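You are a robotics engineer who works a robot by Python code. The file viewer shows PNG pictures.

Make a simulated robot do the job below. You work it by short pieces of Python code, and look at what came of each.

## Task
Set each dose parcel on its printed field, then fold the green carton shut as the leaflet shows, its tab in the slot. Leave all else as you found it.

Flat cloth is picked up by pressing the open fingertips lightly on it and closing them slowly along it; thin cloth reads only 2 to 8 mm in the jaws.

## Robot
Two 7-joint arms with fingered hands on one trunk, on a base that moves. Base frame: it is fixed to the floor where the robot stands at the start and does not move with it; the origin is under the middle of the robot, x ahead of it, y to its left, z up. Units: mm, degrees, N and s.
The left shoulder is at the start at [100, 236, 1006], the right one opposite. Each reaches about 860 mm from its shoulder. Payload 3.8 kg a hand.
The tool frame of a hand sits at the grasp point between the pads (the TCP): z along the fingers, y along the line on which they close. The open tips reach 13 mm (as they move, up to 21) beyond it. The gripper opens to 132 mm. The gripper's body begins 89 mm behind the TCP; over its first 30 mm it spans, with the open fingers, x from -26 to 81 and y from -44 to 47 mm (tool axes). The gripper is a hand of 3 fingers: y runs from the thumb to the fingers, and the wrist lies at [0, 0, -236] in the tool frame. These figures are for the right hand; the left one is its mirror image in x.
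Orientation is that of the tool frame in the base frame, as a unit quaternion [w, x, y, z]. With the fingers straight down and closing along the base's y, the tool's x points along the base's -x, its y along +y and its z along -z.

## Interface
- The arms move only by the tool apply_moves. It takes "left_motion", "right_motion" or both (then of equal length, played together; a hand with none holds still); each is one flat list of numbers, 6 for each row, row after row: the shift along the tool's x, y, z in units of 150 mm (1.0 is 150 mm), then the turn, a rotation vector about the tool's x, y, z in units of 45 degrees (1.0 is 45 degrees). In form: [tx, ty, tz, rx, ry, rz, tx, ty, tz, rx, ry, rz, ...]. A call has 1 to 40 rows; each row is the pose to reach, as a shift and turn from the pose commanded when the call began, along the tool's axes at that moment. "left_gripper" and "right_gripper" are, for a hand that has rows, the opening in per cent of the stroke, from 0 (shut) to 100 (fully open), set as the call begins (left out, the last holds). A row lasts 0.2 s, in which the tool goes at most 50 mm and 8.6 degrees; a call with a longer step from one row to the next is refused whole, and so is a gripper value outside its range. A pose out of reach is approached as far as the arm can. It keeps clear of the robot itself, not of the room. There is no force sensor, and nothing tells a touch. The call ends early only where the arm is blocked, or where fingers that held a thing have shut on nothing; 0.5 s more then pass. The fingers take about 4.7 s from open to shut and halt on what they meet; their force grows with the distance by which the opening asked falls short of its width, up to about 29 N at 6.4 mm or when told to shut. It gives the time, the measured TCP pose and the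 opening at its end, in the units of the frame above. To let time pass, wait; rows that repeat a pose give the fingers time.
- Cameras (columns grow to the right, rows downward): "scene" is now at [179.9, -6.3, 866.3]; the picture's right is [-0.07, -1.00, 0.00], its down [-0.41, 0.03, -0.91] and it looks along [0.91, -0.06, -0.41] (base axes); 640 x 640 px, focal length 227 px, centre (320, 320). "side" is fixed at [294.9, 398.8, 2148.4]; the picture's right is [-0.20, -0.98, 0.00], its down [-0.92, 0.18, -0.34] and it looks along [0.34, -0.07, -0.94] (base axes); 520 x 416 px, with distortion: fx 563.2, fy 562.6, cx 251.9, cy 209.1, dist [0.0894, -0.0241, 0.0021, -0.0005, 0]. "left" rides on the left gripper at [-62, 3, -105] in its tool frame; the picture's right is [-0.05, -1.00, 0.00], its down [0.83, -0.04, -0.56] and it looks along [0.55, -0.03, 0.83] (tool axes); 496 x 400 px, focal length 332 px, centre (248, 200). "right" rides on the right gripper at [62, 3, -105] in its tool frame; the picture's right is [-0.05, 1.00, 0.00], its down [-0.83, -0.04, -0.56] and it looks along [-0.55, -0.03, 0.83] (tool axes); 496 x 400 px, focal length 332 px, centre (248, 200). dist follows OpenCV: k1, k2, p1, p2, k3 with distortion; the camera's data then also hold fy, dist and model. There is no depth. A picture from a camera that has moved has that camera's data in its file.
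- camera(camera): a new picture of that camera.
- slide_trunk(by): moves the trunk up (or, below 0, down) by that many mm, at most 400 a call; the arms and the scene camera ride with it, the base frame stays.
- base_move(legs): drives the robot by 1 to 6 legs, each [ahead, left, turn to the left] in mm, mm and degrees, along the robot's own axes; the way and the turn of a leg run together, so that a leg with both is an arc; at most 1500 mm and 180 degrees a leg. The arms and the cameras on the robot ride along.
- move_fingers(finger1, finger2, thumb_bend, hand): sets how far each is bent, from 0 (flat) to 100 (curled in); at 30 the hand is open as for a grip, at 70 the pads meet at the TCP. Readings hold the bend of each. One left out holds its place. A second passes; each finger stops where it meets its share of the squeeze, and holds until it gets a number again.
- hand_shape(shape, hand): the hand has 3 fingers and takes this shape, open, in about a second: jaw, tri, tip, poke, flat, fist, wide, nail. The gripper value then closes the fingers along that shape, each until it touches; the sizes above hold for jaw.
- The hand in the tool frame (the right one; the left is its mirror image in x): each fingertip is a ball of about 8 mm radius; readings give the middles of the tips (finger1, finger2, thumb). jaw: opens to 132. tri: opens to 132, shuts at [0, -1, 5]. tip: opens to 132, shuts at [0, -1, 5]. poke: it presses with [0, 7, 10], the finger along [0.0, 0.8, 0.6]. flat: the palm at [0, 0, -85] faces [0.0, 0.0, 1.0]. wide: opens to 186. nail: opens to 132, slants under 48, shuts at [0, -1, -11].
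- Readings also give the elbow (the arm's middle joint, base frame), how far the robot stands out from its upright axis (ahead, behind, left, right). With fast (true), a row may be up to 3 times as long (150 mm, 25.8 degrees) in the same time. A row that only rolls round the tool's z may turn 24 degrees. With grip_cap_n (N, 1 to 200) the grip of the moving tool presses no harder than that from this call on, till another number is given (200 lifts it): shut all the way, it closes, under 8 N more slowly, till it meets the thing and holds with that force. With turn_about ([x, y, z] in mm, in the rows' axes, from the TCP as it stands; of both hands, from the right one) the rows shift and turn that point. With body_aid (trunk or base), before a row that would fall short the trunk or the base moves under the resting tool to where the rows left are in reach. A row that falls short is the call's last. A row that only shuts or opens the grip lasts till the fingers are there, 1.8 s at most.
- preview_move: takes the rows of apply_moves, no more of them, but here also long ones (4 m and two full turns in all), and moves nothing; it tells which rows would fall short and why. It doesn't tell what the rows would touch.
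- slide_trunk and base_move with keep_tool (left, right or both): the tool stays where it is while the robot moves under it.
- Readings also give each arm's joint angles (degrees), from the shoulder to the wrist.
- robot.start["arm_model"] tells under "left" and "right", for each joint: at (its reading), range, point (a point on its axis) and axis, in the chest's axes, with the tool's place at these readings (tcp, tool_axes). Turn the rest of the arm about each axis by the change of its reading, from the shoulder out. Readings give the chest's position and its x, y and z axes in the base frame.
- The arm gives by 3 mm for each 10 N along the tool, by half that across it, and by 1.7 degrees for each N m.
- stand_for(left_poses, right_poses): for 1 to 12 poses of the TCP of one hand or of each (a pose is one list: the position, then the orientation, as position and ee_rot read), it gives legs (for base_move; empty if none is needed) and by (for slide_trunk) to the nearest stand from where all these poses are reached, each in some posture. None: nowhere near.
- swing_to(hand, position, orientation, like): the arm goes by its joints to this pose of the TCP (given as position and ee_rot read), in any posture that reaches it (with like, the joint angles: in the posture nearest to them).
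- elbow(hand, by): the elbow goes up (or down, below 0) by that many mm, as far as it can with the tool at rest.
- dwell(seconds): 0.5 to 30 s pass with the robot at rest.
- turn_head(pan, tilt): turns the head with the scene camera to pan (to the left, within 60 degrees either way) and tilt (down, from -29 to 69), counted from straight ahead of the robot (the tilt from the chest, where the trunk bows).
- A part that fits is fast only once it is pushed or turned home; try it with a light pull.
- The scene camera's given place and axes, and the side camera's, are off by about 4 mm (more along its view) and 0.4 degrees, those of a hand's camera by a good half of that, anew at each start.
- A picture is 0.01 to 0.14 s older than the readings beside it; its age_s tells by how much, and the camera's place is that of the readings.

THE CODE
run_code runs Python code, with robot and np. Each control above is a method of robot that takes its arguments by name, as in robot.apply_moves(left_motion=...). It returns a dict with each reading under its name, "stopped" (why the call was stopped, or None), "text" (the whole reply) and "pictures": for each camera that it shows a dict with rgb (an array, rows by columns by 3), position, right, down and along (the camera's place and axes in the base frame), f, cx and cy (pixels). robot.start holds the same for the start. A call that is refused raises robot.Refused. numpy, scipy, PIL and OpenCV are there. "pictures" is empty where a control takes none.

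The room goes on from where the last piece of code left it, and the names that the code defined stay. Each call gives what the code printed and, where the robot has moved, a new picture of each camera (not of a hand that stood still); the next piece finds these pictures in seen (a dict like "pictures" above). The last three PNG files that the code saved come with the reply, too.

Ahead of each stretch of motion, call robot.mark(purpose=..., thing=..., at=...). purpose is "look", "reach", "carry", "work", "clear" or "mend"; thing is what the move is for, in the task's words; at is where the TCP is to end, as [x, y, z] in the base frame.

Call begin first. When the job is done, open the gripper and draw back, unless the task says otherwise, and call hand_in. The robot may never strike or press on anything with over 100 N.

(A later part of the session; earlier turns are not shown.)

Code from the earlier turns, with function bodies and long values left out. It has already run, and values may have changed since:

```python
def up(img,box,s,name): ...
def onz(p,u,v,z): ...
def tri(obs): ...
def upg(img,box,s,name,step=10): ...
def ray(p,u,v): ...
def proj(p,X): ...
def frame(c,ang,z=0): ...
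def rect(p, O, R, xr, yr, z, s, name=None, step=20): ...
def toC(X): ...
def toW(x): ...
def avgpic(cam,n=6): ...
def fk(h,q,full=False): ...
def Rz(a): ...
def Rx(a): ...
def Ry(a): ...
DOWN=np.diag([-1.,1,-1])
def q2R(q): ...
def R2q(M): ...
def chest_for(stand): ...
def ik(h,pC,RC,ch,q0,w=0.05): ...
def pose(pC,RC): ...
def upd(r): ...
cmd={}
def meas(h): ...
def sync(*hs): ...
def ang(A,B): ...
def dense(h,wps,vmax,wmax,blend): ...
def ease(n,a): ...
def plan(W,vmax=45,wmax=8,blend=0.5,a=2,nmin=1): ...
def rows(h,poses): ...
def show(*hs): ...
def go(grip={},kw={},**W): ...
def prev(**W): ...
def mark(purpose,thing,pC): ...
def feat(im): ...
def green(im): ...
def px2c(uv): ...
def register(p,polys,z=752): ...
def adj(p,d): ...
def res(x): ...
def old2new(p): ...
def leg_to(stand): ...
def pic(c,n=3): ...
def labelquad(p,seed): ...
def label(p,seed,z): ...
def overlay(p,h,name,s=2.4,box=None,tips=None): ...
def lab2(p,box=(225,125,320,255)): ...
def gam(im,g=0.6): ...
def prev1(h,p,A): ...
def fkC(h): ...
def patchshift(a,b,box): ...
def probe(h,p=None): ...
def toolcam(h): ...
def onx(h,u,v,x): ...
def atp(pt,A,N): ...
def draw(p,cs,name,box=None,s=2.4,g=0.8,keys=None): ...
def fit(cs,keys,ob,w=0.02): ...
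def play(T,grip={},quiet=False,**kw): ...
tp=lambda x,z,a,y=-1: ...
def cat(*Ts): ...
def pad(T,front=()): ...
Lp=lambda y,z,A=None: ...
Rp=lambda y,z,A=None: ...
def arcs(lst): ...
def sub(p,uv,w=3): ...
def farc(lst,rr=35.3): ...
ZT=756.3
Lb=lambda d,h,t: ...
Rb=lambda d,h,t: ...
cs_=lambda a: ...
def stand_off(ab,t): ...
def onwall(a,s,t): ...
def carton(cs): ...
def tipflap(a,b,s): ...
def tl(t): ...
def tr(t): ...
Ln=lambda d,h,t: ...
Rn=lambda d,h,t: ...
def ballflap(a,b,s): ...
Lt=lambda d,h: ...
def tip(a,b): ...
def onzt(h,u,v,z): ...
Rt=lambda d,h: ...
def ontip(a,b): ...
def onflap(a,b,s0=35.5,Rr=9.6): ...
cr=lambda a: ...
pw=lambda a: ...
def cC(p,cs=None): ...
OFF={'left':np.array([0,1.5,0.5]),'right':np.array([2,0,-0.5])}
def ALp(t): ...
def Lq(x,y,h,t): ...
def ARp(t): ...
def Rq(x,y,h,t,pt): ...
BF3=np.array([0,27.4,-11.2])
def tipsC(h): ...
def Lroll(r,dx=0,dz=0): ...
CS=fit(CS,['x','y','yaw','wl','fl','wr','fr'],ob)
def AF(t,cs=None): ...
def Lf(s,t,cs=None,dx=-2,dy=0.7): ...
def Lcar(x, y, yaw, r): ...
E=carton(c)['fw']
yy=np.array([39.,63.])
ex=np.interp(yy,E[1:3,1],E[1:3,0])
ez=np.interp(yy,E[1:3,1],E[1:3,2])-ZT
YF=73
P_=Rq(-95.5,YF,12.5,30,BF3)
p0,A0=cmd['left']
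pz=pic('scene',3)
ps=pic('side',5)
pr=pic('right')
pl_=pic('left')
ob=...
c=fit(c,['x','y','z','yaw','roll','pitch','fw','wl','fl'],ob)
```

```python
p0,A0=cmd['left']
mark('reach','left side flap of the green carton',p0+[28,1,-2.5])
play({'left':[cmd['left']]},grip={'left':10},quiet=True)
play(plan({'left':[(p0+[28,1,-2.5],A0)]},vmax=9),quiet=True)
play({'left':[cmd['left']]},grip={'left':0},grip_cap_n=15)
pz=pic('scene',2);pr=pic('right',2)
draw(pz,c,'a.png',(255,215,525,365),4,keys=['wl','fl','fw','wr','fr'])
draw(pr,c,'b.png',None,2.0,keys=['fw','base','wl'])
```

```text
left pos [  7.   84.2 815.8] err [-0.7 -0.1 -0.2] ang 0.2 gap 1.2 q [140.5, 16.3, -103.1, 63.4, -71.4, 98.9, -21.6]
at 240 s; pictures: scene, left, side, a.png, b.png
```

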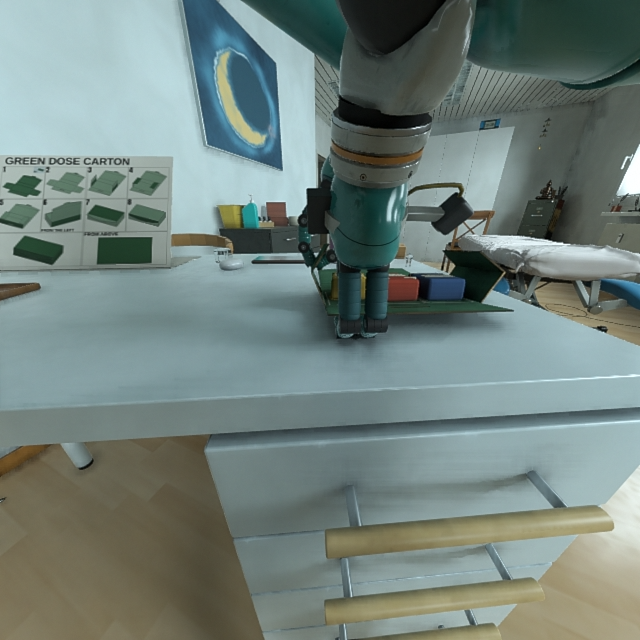

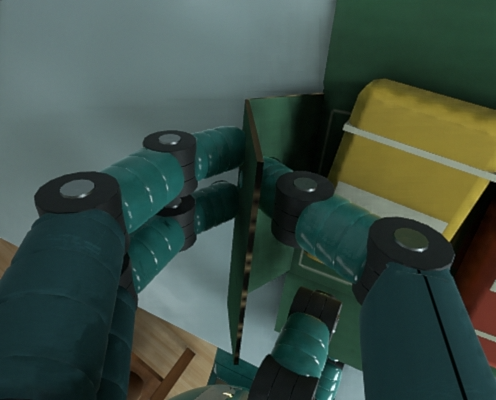

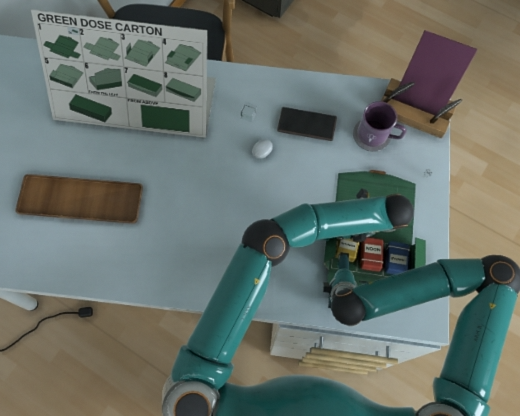

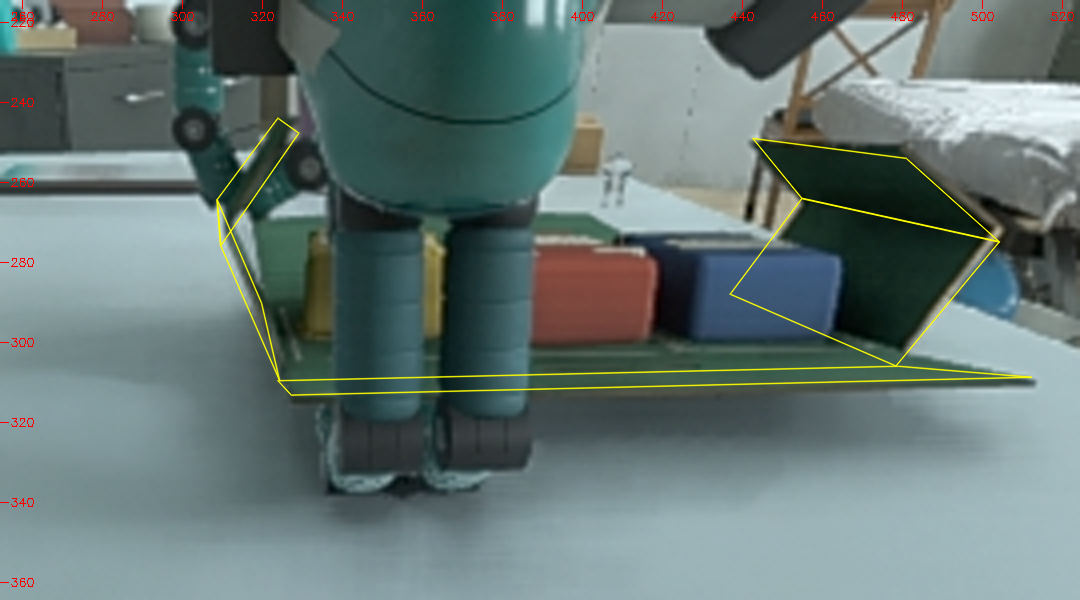

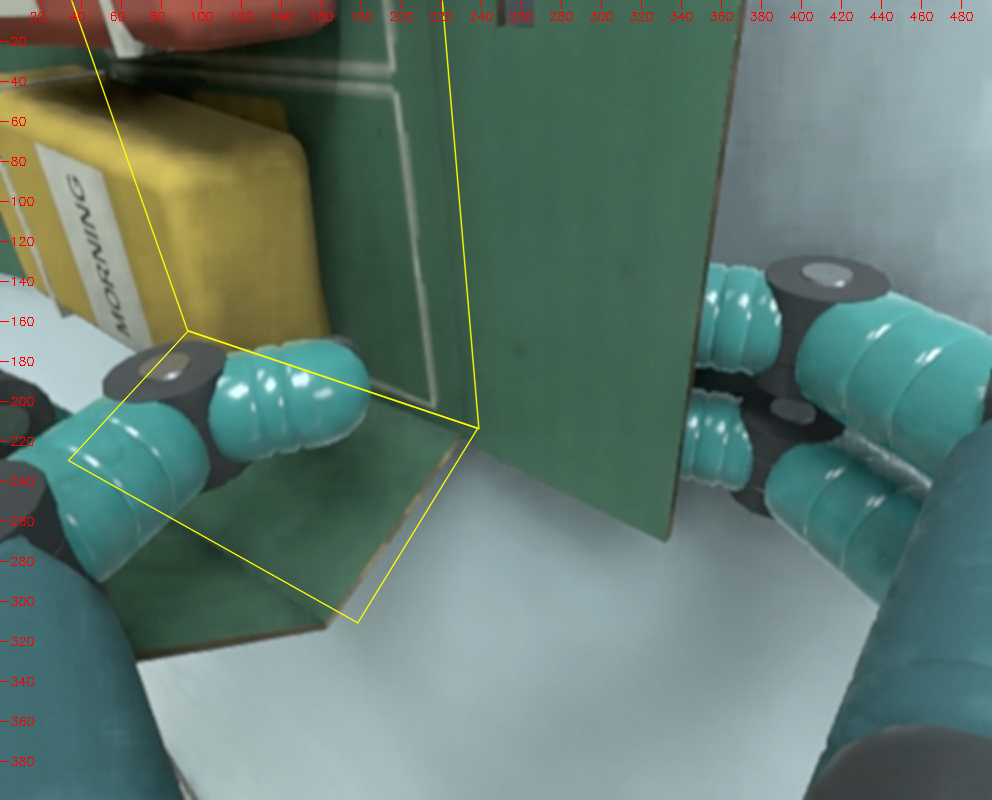

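```python
CS.update(x=-22.5,y=-24.4,yaw=-0.3)
BF1=np.array([0,17.5,-11.2])
def onfw(th,s,r=9.5):
    q=s*cs_(th)+r*cs_(th-90);return -51-q[0],0.5+q[1]
def Rfw(th,s,t=30,y=YF,dz=3,r=9.5):
    x,h=onfw(th,s,r);return Rq(x,y,h+dz,t,BF1)
p0,A0=cmd['left'];piv=cC((51,0,0.5));Mp=Ry(-5.5)
TL=plan({'left':[(piv+Mp@(p0-piv)+[0,0,1.0],Mp@A0)]},vmax=2.5,wmax=2)['left']
TR=plan({'right':[Rfw(55,32,31),Rfw(68,32,32),Rfw(80,33,33)]},vmax=5,blend=0.4)['right']
T=pad({'left':TL,'right':[cmd['right']]*2+TR})
mark('work','front wall of the green carton',TR[-1][0])
play(T,grip={'right':15})
c=dict(CS);c.update(fw=80)
pz=pic('scene',2);pr=pic('right',2)
draw(pz,c,'a.png',(255,215,525,365),4,keys=['wl','fl','fw','wr','fr','slot'])
draw(pr,c,'b.png',None,2.0,keys=['fw','slot','wl'])
```

```text
left pos [  2.9  82.9 814.7] err [ 0.8 -1.4 -0. ] ang 0.3 gap 1.1 q [142.2, 17.8, -103.9, 70.8, -74.1, 95.7, -14.5]
right pos [-69.   49.6 793.3] err [0.4 0.7 2. ] ang 0.7 gap 22.1 q [118.2, 51.1, -81.5, 136.9, 58.5, -95.9, -67.0]
at 243 s; pictures: scene, right, left, side, a.png, b.png
```

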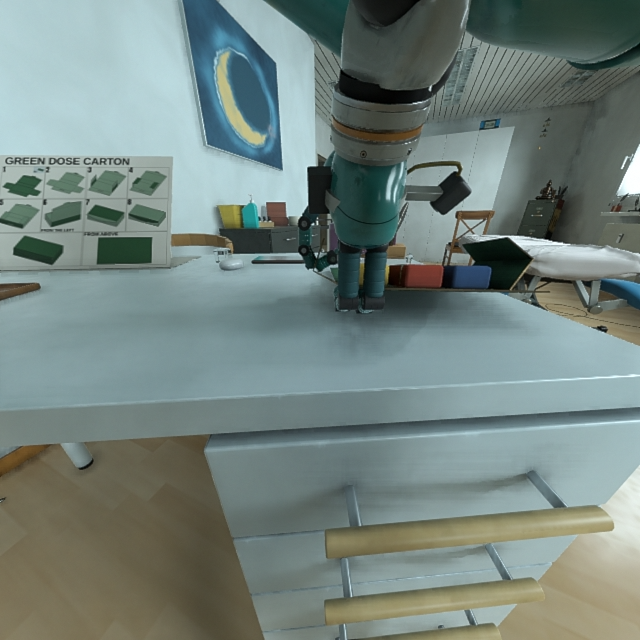

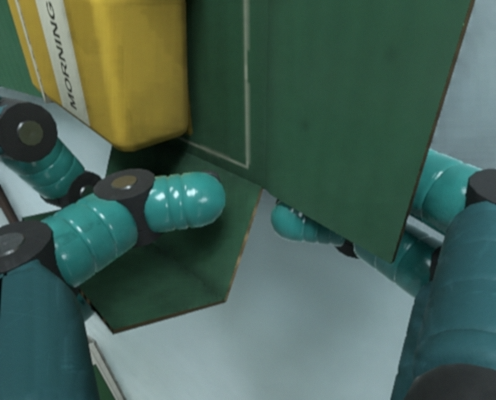

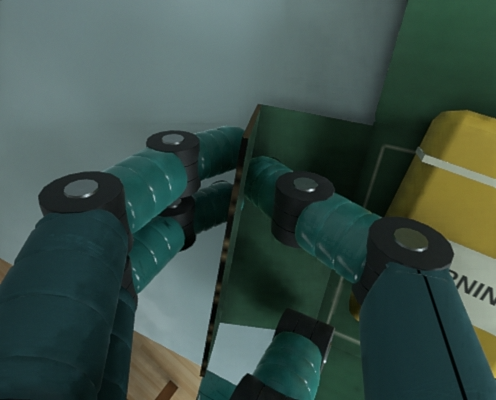

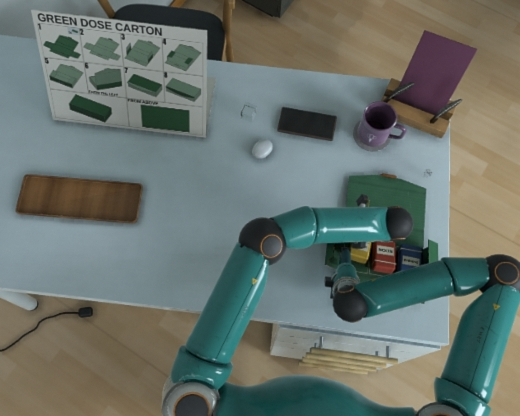

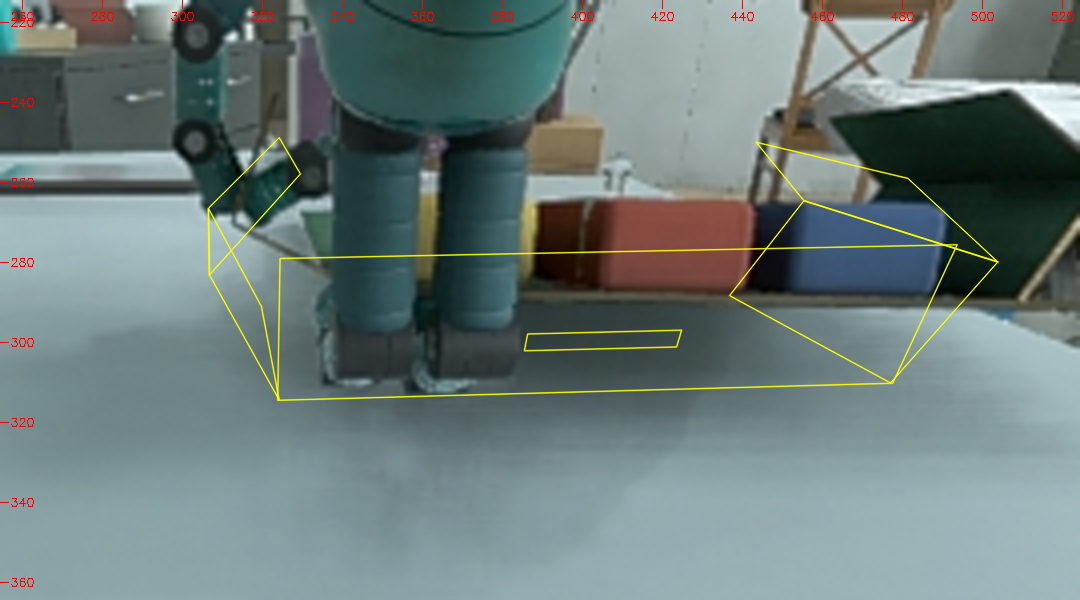

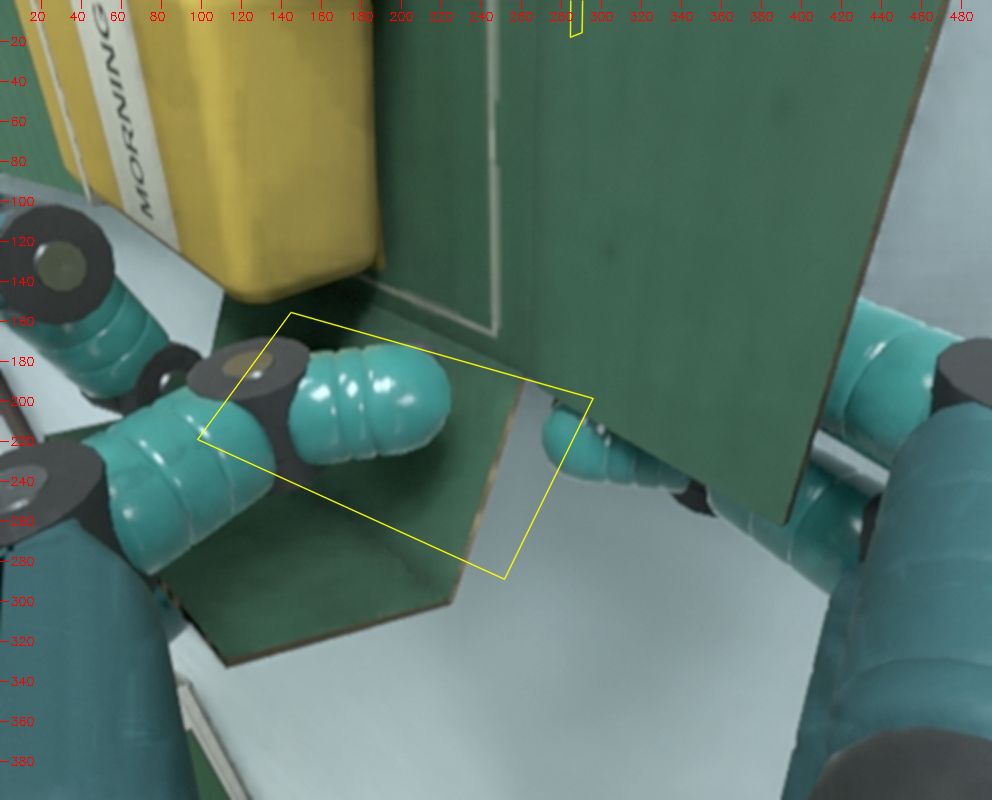

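```python
pz=pic('scene',3);ps=pic('side',5);pr=pic('right');pl_=pic('left')
c=dict(CS);c.update(fw=8,pitch=16,z=772,y=-48,wl=35,fl=75,bw=16)
ob=[(pr,'fw',3,(262,189)),(pr,'fw',2,(391,261)),(pr,'wl',1,(226,300)),(pr,'fl',1,(113,332)),(pz,'wr',0,(510,289.5)),(pz,'fr',1,(507,237)),(pz,'fr',2,(462,244)),(pl_,'wl',3,(374,124)),(pl_,'wl',2,(258,105)),(pl_,'fl',1,(201,376))]
c=fit(c,['x','y','z','yaw','roll','pitch','fw','wl','fl'],ob);c['bw']=c['pitch']
draw(pr,c,'a.png',None,2.0,keys=['fw','base','topY','frontY','wl','fl']);draw(pl_,c,'b.png',None,2.0,keys=['wl','fl','base','topY'])
draw(ps,c,'c.png',(310,150,460,310),6)
M=Rz(c['yaw'])@Rx(c['roll'])@Ry(c['pitch']);o_=np.array([c['x'],c['y'],c['z']+102*abs(np.sin(np.radians(c['roll'])))])
for h in('left','right'):print(h,[np.round(M.T@(t-o_),1) for t in tipsC(h)])
```

```text
{'x': -27.6, 'y': -52.9, 'yaw': -0.5, 'flap': 0, 'tab': 94.8, 'wr': 60, 'fr': 81, 'wl': 24.6, 'fl': 81.7, 'roll': 2.6, 'fw': 8.7, 'pitch': 11.5, 'z': 775.2, 'bw': 16} rms 2.12
left [array([ 34. , 148.8,  36.5]), array([ 10.9, 150.6,  30.1]), array([ 23.8, 136.3,  29.6])]
right [array([-64.1,  90.2,  -8.2]), array([-62.3, 112.9,  -5.3]), array([-41.3, 103.1,  19.3])]
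at 243 s; pictures: a.png, b.png, c.png
```

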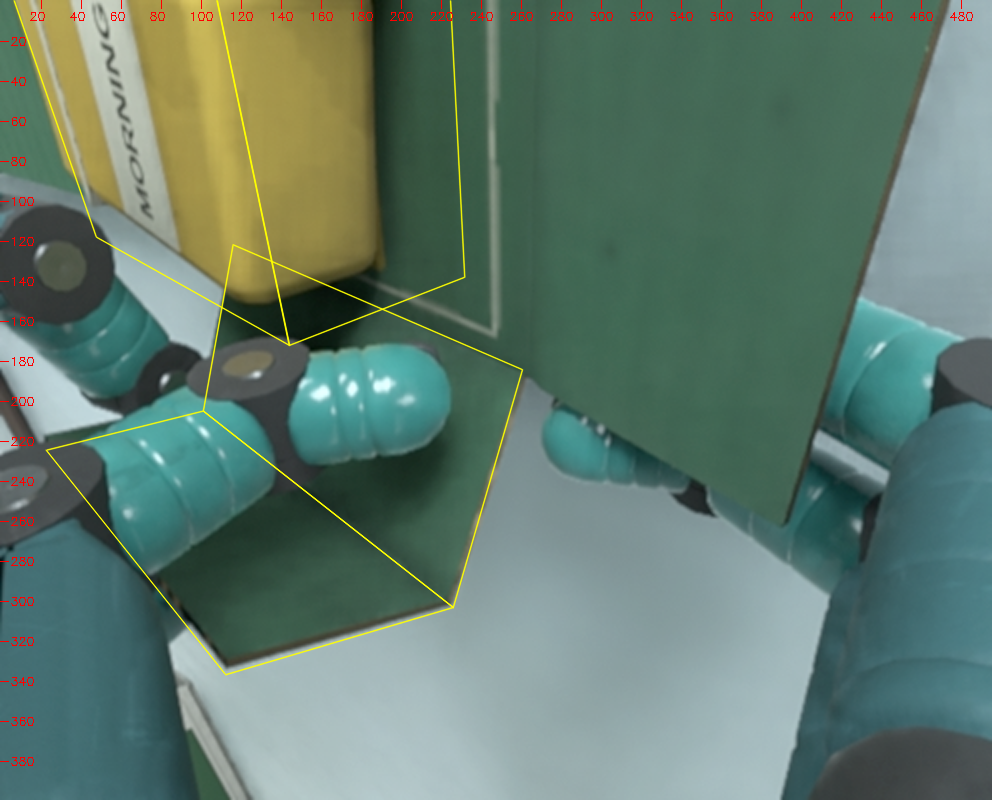

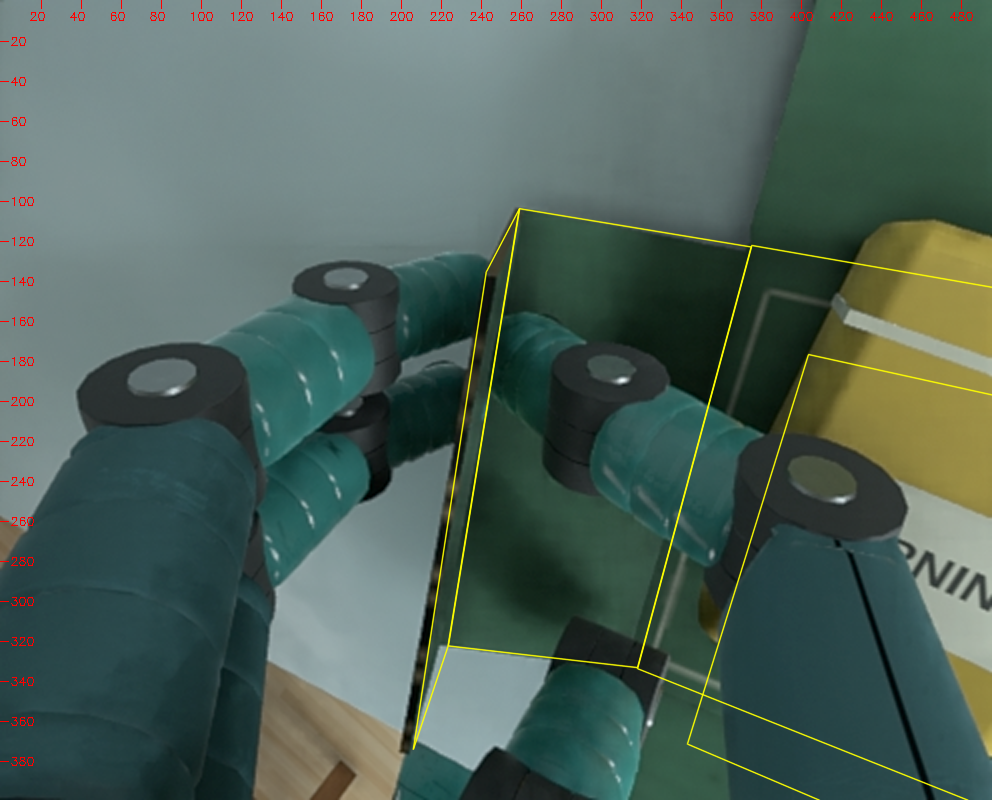

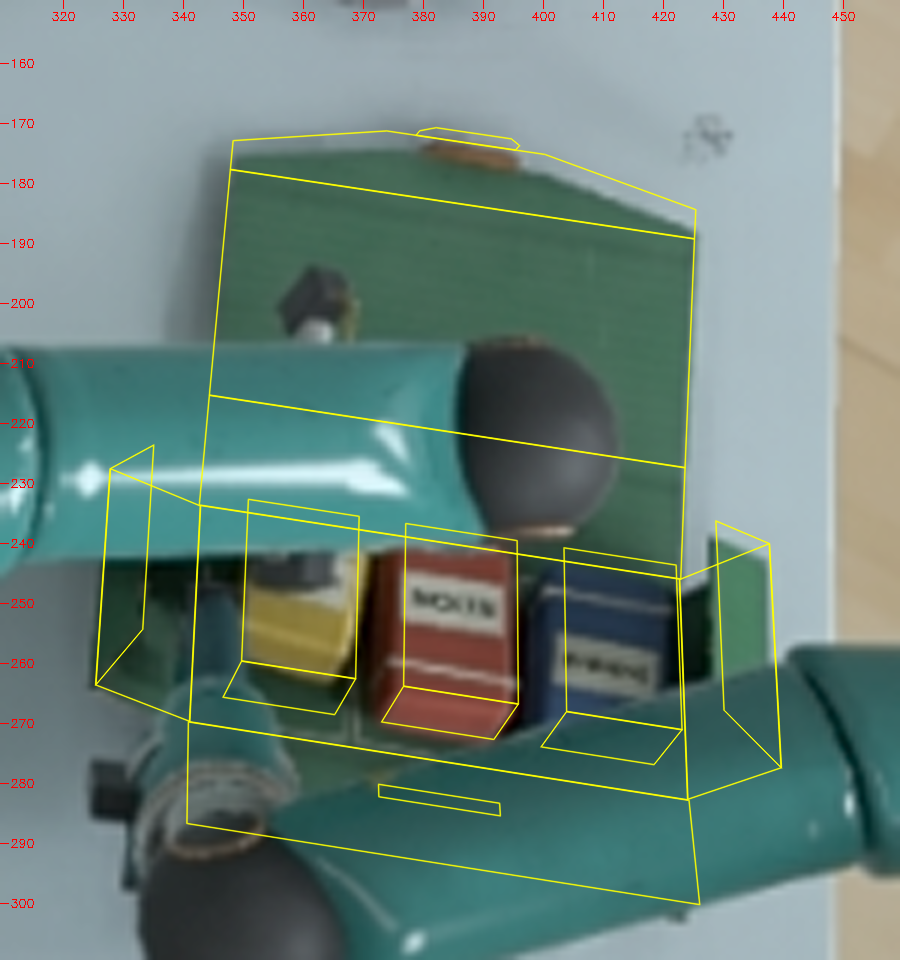

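```python
def Rb1(xC,yC,h,t): return atp(np.array([xC,yC,ZT+h])-OFF['right'],ARp(t),BF1)
print(cmd['right'][0]+OFF['right']+cmd['right'][1]@BF1-[0,0,ZT])
p0,A0=cmd['left']
W=[Rb1(-95,46,23,32),Rb1(-112,42,12.5,30)]
mark('mend','front wall of the green carton',W[-1][0])
play(plan({'right':W,'left':[(p0+[0,3,0],A0),(p0+[0,4,-2],A0)]},vmax=4,blend=0.5))
c=dict(CS);c.update(x=-25,y=-30,fw=7,pitch=5.5,z=762,bw=5.5)
pz=pic('scene',2);pr=pic('right',2)
draw(pz,c,'a.png',(275,215,545,365),4,keys=['wl','fl','fw','wr','fr','slot'])
```

```text
[-88.2  48.9  34.3]
right pos [-92.5  43.3 770.9] err [0.8 1.5 2.5] ang 0.3 gap 19.4 q [115.5, 51.0, -82.7, 140.0, 57.4, -96.0, -64.0]
left pos [  2.3  87.1 811.1] err [ 0.2 -1.2 -1.6] ang 0.1 gap 1.1 q [142.0, 18.4, -104.1, 72.0, -74.4, 95.1, -13.8]
at 245 s; pictures: scene, right, left, side, a.png
```

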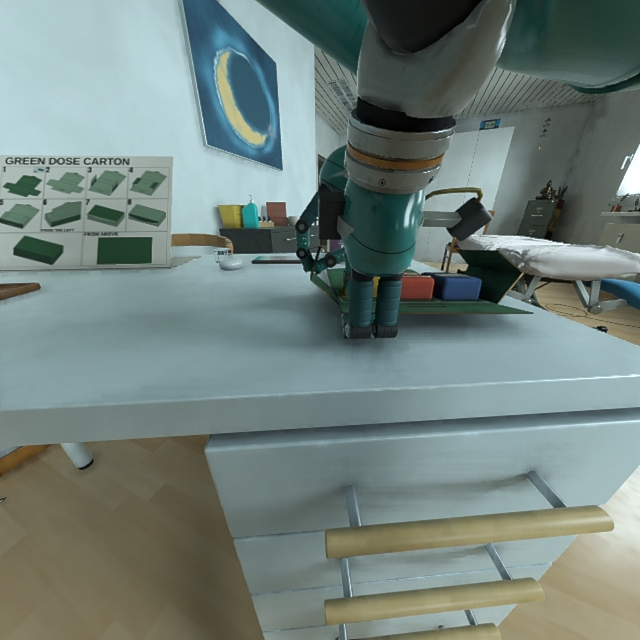

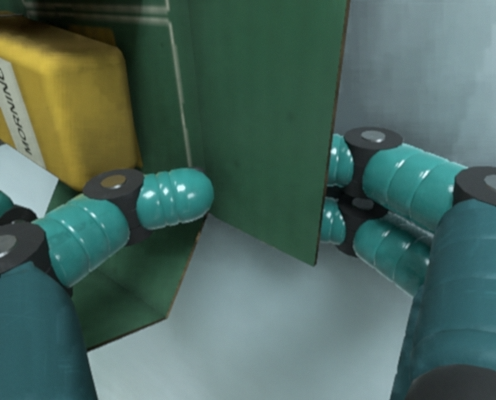

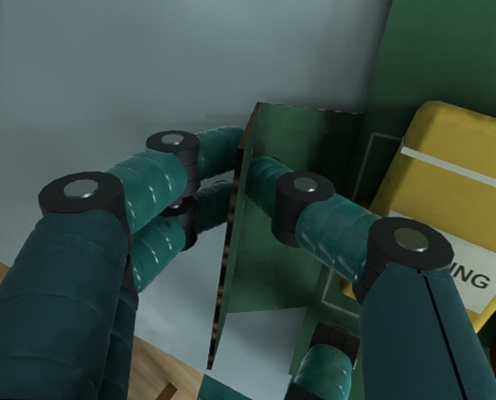

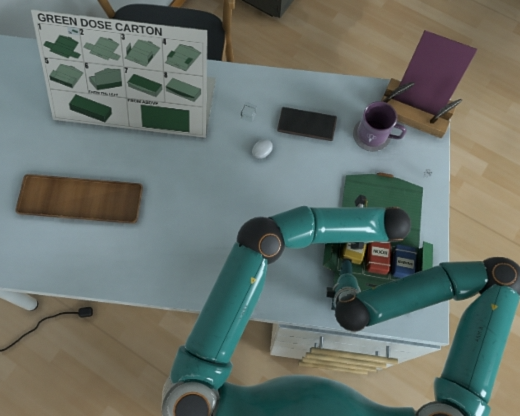

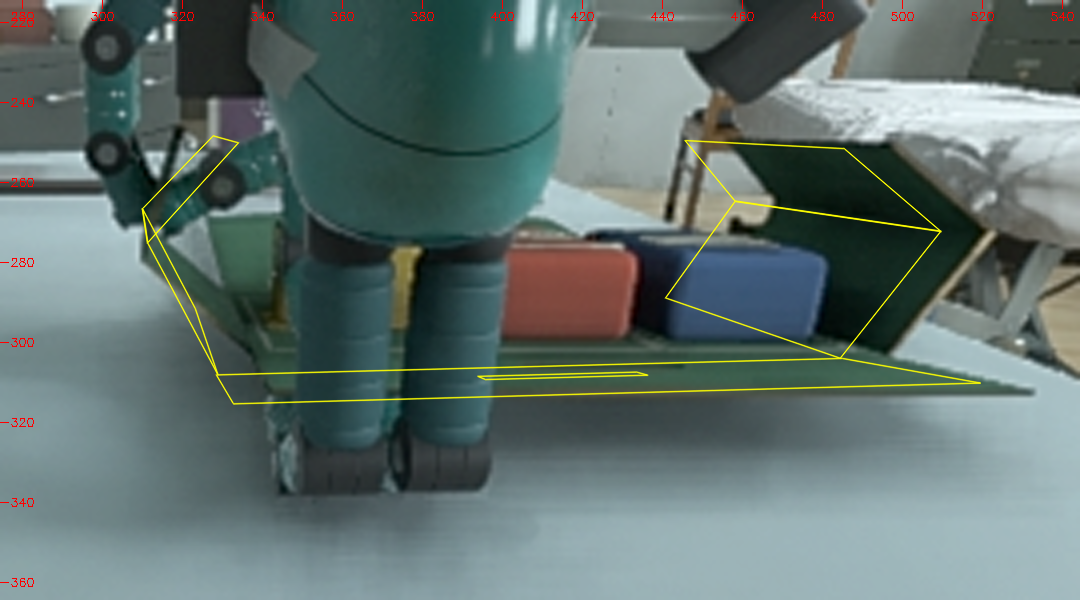

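```python
p0,A0=cmd['left'];p1,A1=cmd['right']
mark('mend','green carton',p0+[0,24,0])
play(plan({'left':[(p0+[0,22,0],A0)],'right':[(p1+[0,8,1.5],A1),(p1+[0,22,1.5],A1)]},vmax=6),quiet=True)
p0,A0=cmd['left']
CS.update(x=-25,y=-21,yaw=-0.5)
AN=Rz(-0.5)@Rx(3)@DOWN
PN=cC((-8,-6,34+13+16))
mark('reach','NOON parcel, to pin the carton',PN)
T=plan({'left':[(p0+[0,-5,5],A0),(p0+[0,-33,36],A0),(p0+[-12,-62,40],Rx(14)@DOWN),(PN,AN)]},vmax=11,wmax=4,blend=0.5)
T['left']=[cmd['left']]*2+T['left']
play(T,grip={'left':11})
pz=pic('scene',3);pr=pic('right',3);pl_=pic('left',3)
c=dict(CS);c.update(fw=7,pitch=5.5,z=762,bw=5.5,wl=52)
draw(pz,c,'a.png',(275,215,545,365),4,keys=['wl','fl','fw','wr','fr','slot'])
draw(pl_,c,'b.png',None,2.0,keys=['base','topY','topN','topB','fw','slot'])
```

```text
left pos [-33.8 -28.6 818.3] err [-0.8 -1.7 -1. ] ang 0.4 gap 13.8 q [139.7, 17.2, -93.2, 69.7, -68.8, 82.3, -12.2]
at 252 s; pictures: scene, right, left, side, a.png, b.png
```

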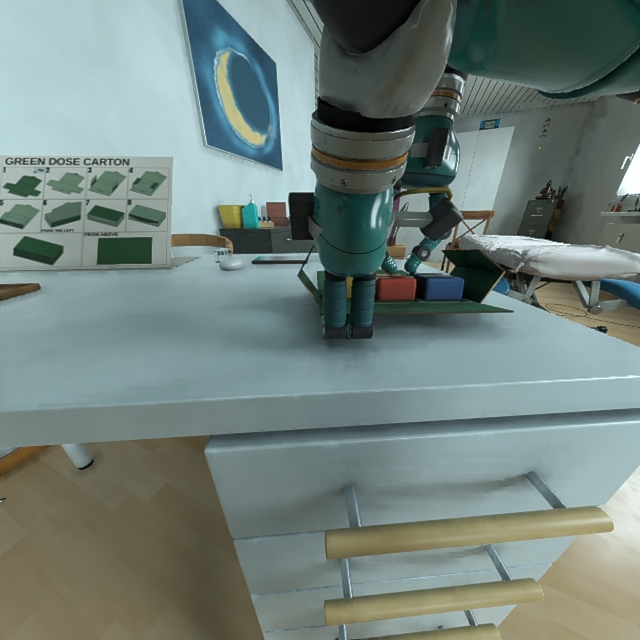

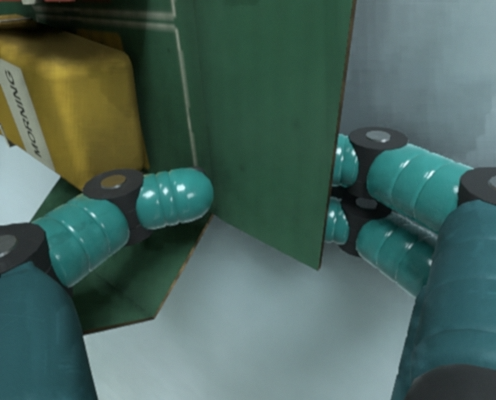

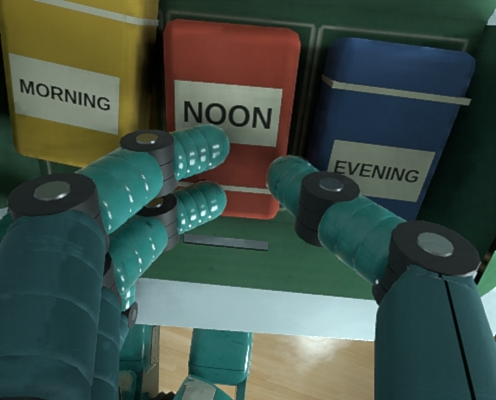

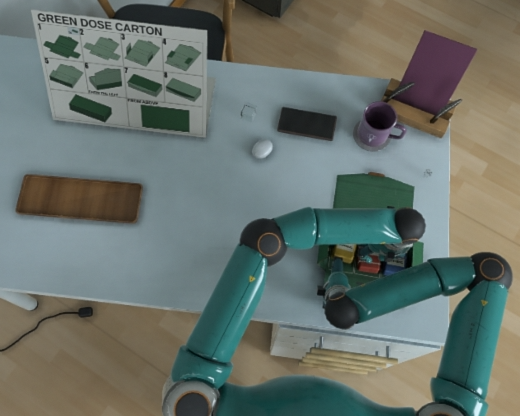

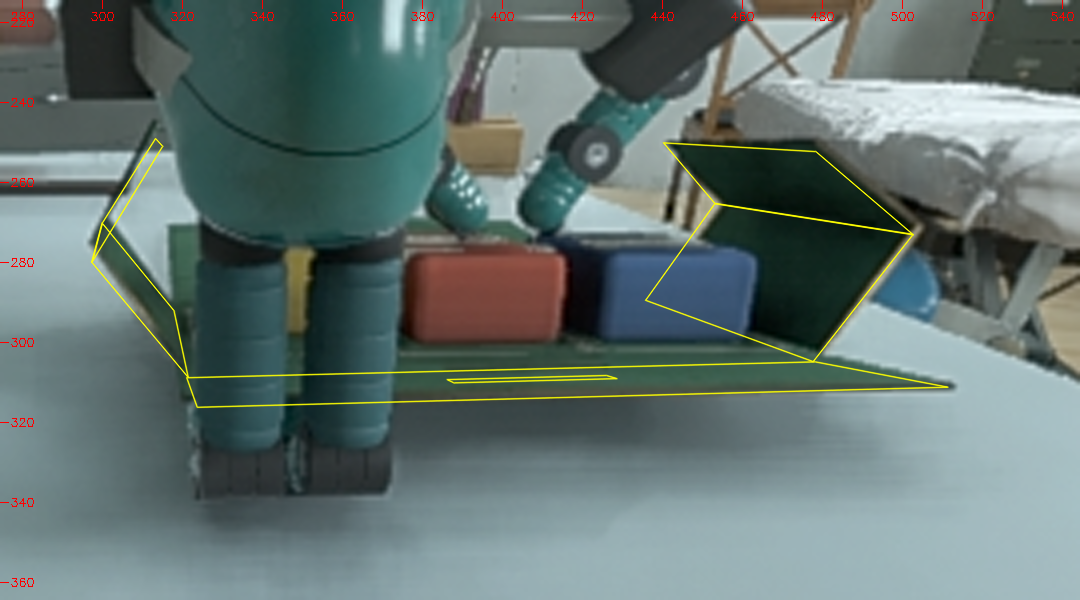

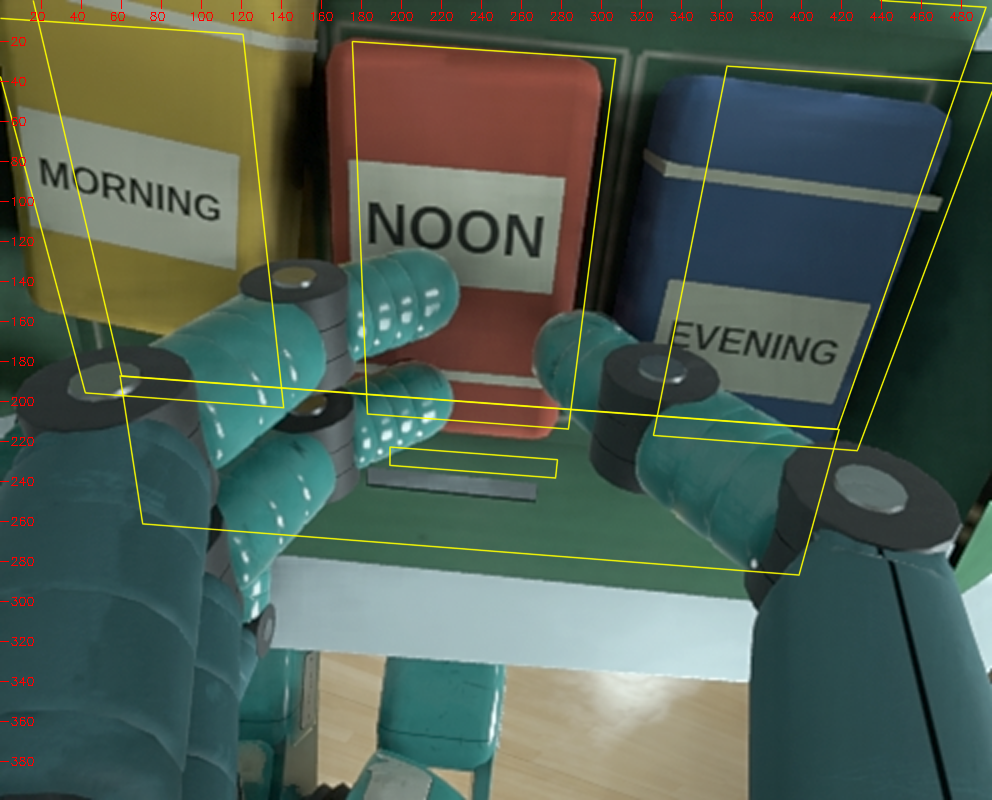

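```python
AN=Rz(-0.5)@DOWN
PN=np.array([-36.,-19,800])
mark('work','NOON parcel, to pin the carton',PN)
play(plan({'left':[(PN+[0,0,13],AN),(PN,AN)]},vmax=4,blend=0.5),grip={'left':4})
probe('left')
pz=pic('scene',3);pr=pic('right',3);pl_=pic('left',3)
c=dict(CS);c.update(fw=22,wl=54)
draw(pz,c,'a.png',(275,215,545,365),4,keys=['wl','fl','fw','wr','fr','slot'])
draw(pr,c,'b.png',None,2.0,keys=['wl','fl','fw','slot'])
```

```text
left pos [-36.8 -20.7 805.1] err [-0.8 -1.7  5.1] ang 0.2 gap 5.5 q [137.8, 20.7, -93.2, 75.4, -70.6, 77.7, -10.3]
  cmd [-36. -19. 800.] read [-0.8 -1.7  5.1] fk [ 1.1 -1.9  2.2] cam [ 0.4 -1.6  2.9] tips [[-11.5, 10.4, 5.0], [12.4, 9.3, 4.6], [-0.1, -11.5, 3.3]] [69.0, 70.0, 68.0]
at 254 s; pictures: scene, left, side, a.png, b.png
```

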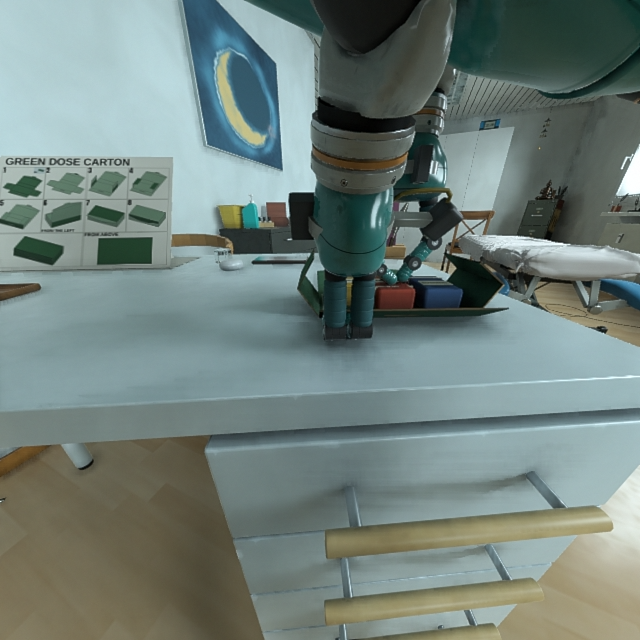

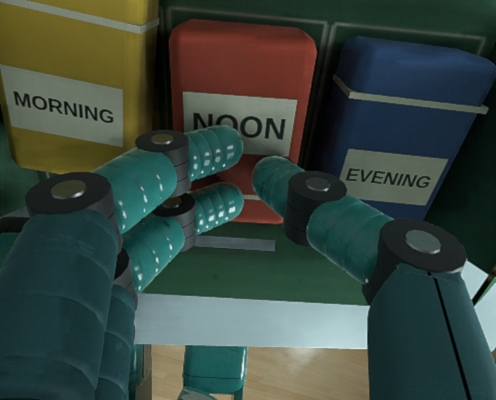

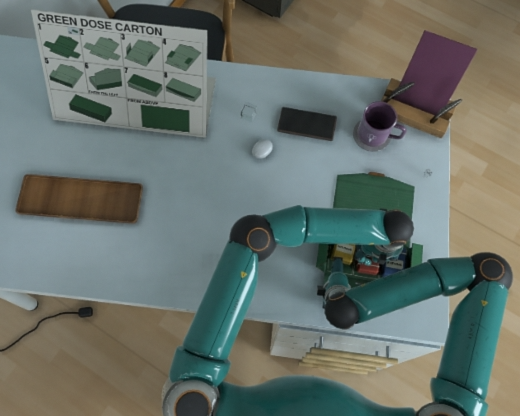

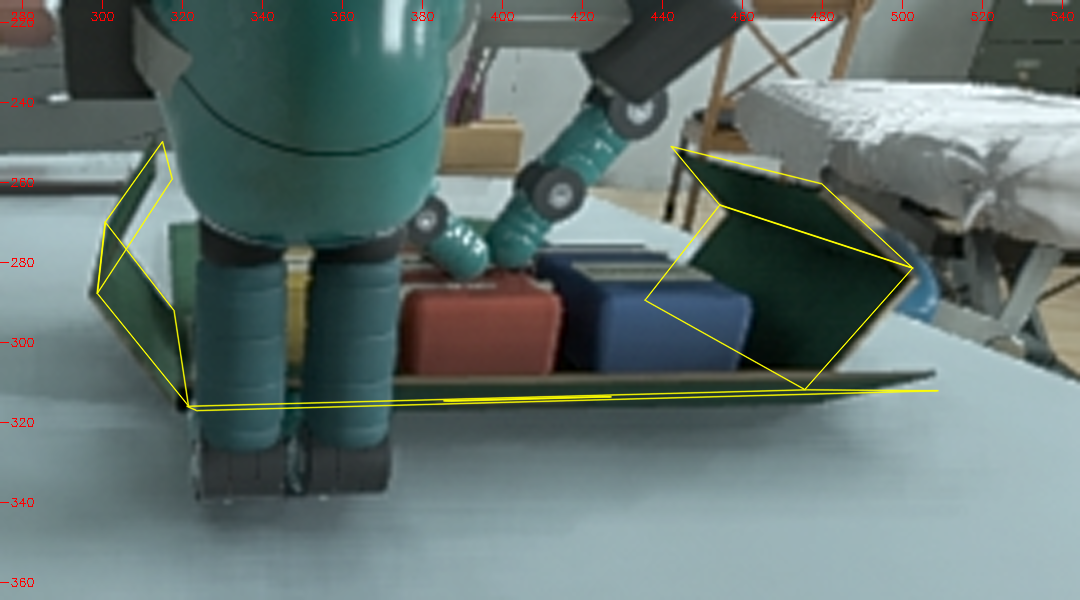

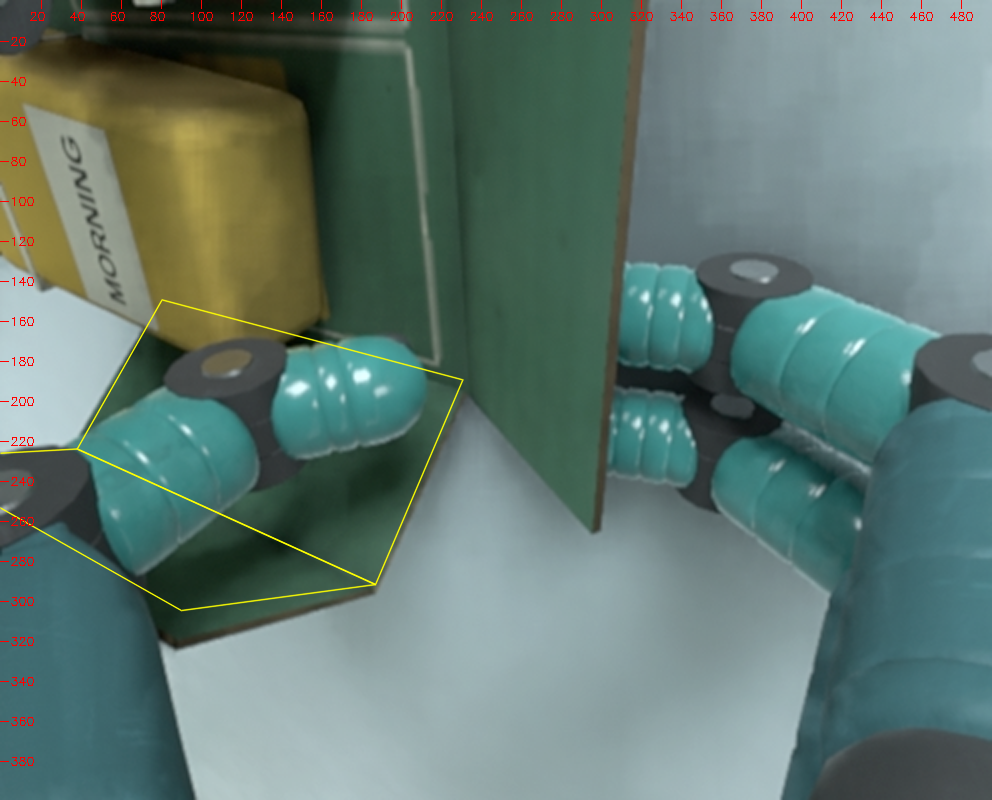

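```python
c=fit(c,['x','y','yaw','fw','wl','fl'],[(pr,'fw',3,(232,196)),(pr,'fw',2,(298,265)),(pr,'wl',1,(186,295)),(pr,'fl',1,(86,323)),(pz,'fw',1,(508,307.5)),(pz,'wr',1,(503,283)),(pz,'wl',1,(297.5,288)),(pz,'fl',2,(314.5,250))])
CS.update(x=c['x'],y=c['y'],yaw=c['yaw'],wl=c['wl'],fl=c['fl'])
b=cmd['right'][0]+OFF['right']+cmd['right'][1]@BF1;print(Rz(-CS['yaw'])@(b-cC((0,0,0))),onfw(c['fw'],40))
W=[Rfw(45,38,30,y=82,dz=2),Rfw(62,37,30,y=81,dz=1.5),Rfw(80,37,30,y=80,dz=1)]
mark('work','front wall of the green carton',W[-1][0])
T=pad({'right':plan({'right':W},vmax=5,blend=0.4)['right'],'left':[(PN+[0,0,-1],AN)]})
play(T)
pz=pic('scene',2);pr=pic('right',2)
c=dict(CS);c.update(fw=80)
draw(pz,c,'a.png',(275,215,545,365),4,keys=['wl','fl','fw','wr','fr','slot'])
```

```text
{'x': -27.4, 'y': -19.2, 'yaw': -1.8, 'flap': 0, 'tab': 94.8, 'wr': 60, 'fr': 81, 'wl': 55.8, 'fl': 64.0, 'roll': 0, 'fw': 31.1} rms 0.87
[-87.2  80.5  14. ] (np.float64(-90.15775000824623), np.float64(13.026795850962555))
right pos [-73.3  65.  791.8] err [-0.4  2.8 -0.3] ang 0.6 gap 20.3 q [118.1, 48.5, -79.9, 134.0, 61.8, -96.3, -66.6]
left pos [-35.6 -22.9 806.2] err [ 0.4 -3.9  7.2] ang 0.5 gap 5.8 q [137.8, 21.0, -93.2, 75.8, -70.8, 77.3, -10.1]
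at 256 s; pictures: scene, right, side, a.png
```

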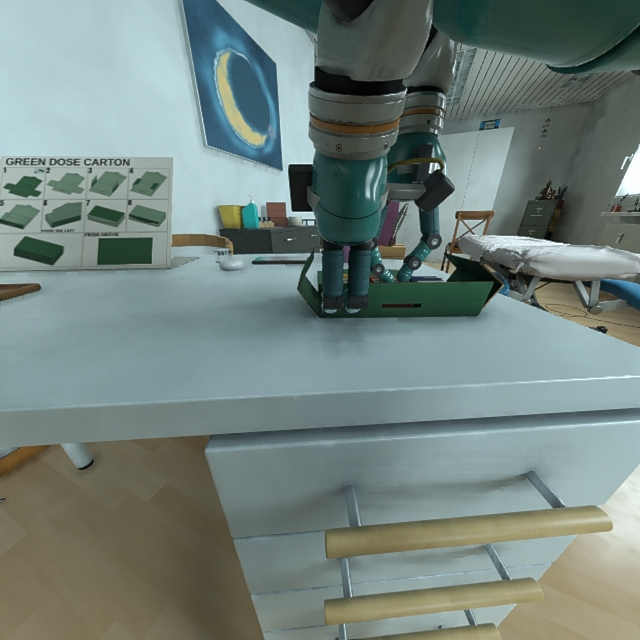

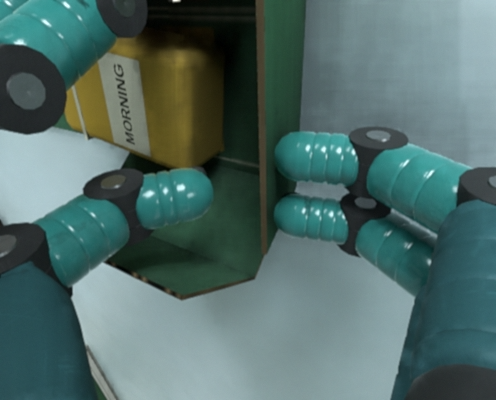

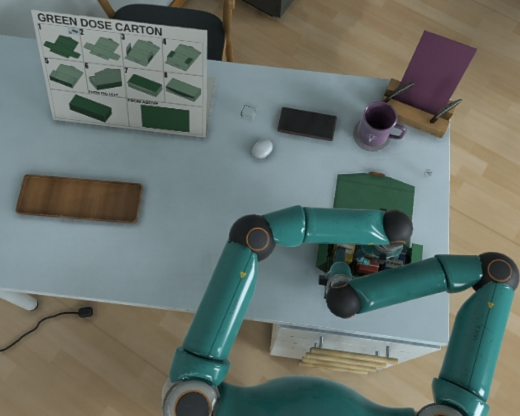

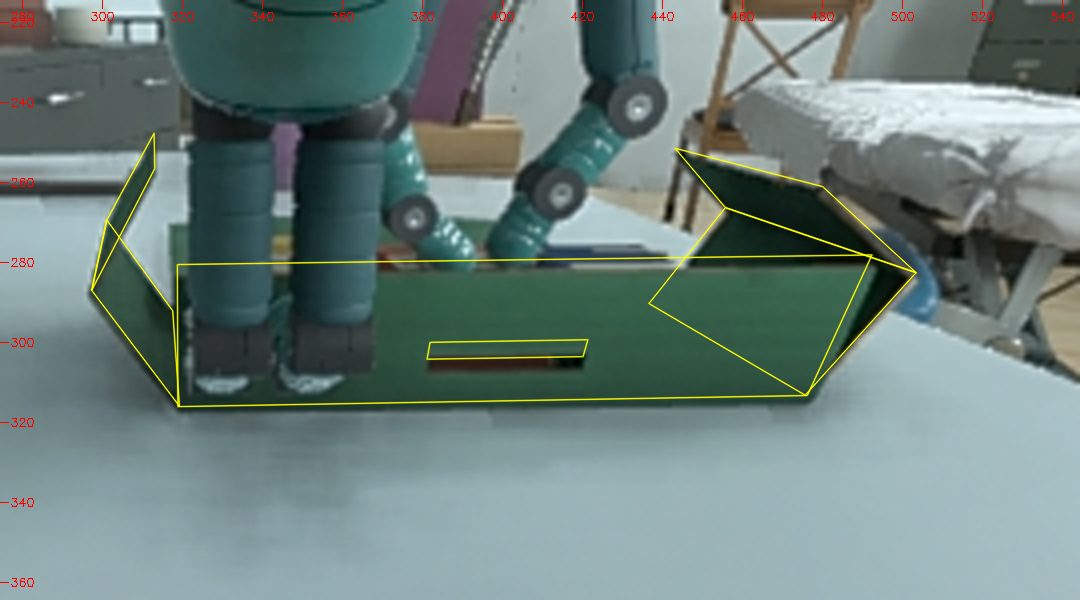

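```python
pzA,prA=pz,pr
W=[Rq(-59,80,38.5,30,BF1),Rq(-51.5,80,39.5,30,BF1)]
mark('work','front wall of the green carton',W[-1][0])
play(plan({'right':W},vmax=4,blend=0.4))
pzB=pic('scene',4);prB=pic('right',3);plB=pic('left',3)
upg(gam(pzB['rgb'],0.8),(290,240,520,330),5,'a.png',10)
upg(gam(plB['rgb'],0.7),(0,0,496,400),2,'b.png',20)
```

```text
right pos [-55.9  63.8 796.8] err [1.7 2.1 1.4] ang 0.6 gap 19.9 q [118.4, 49.5, -79.4, 131.7, 62.2, -94.9, -69.6]
at 258 s; pictures: scene, right, side, a.png, b.png
```

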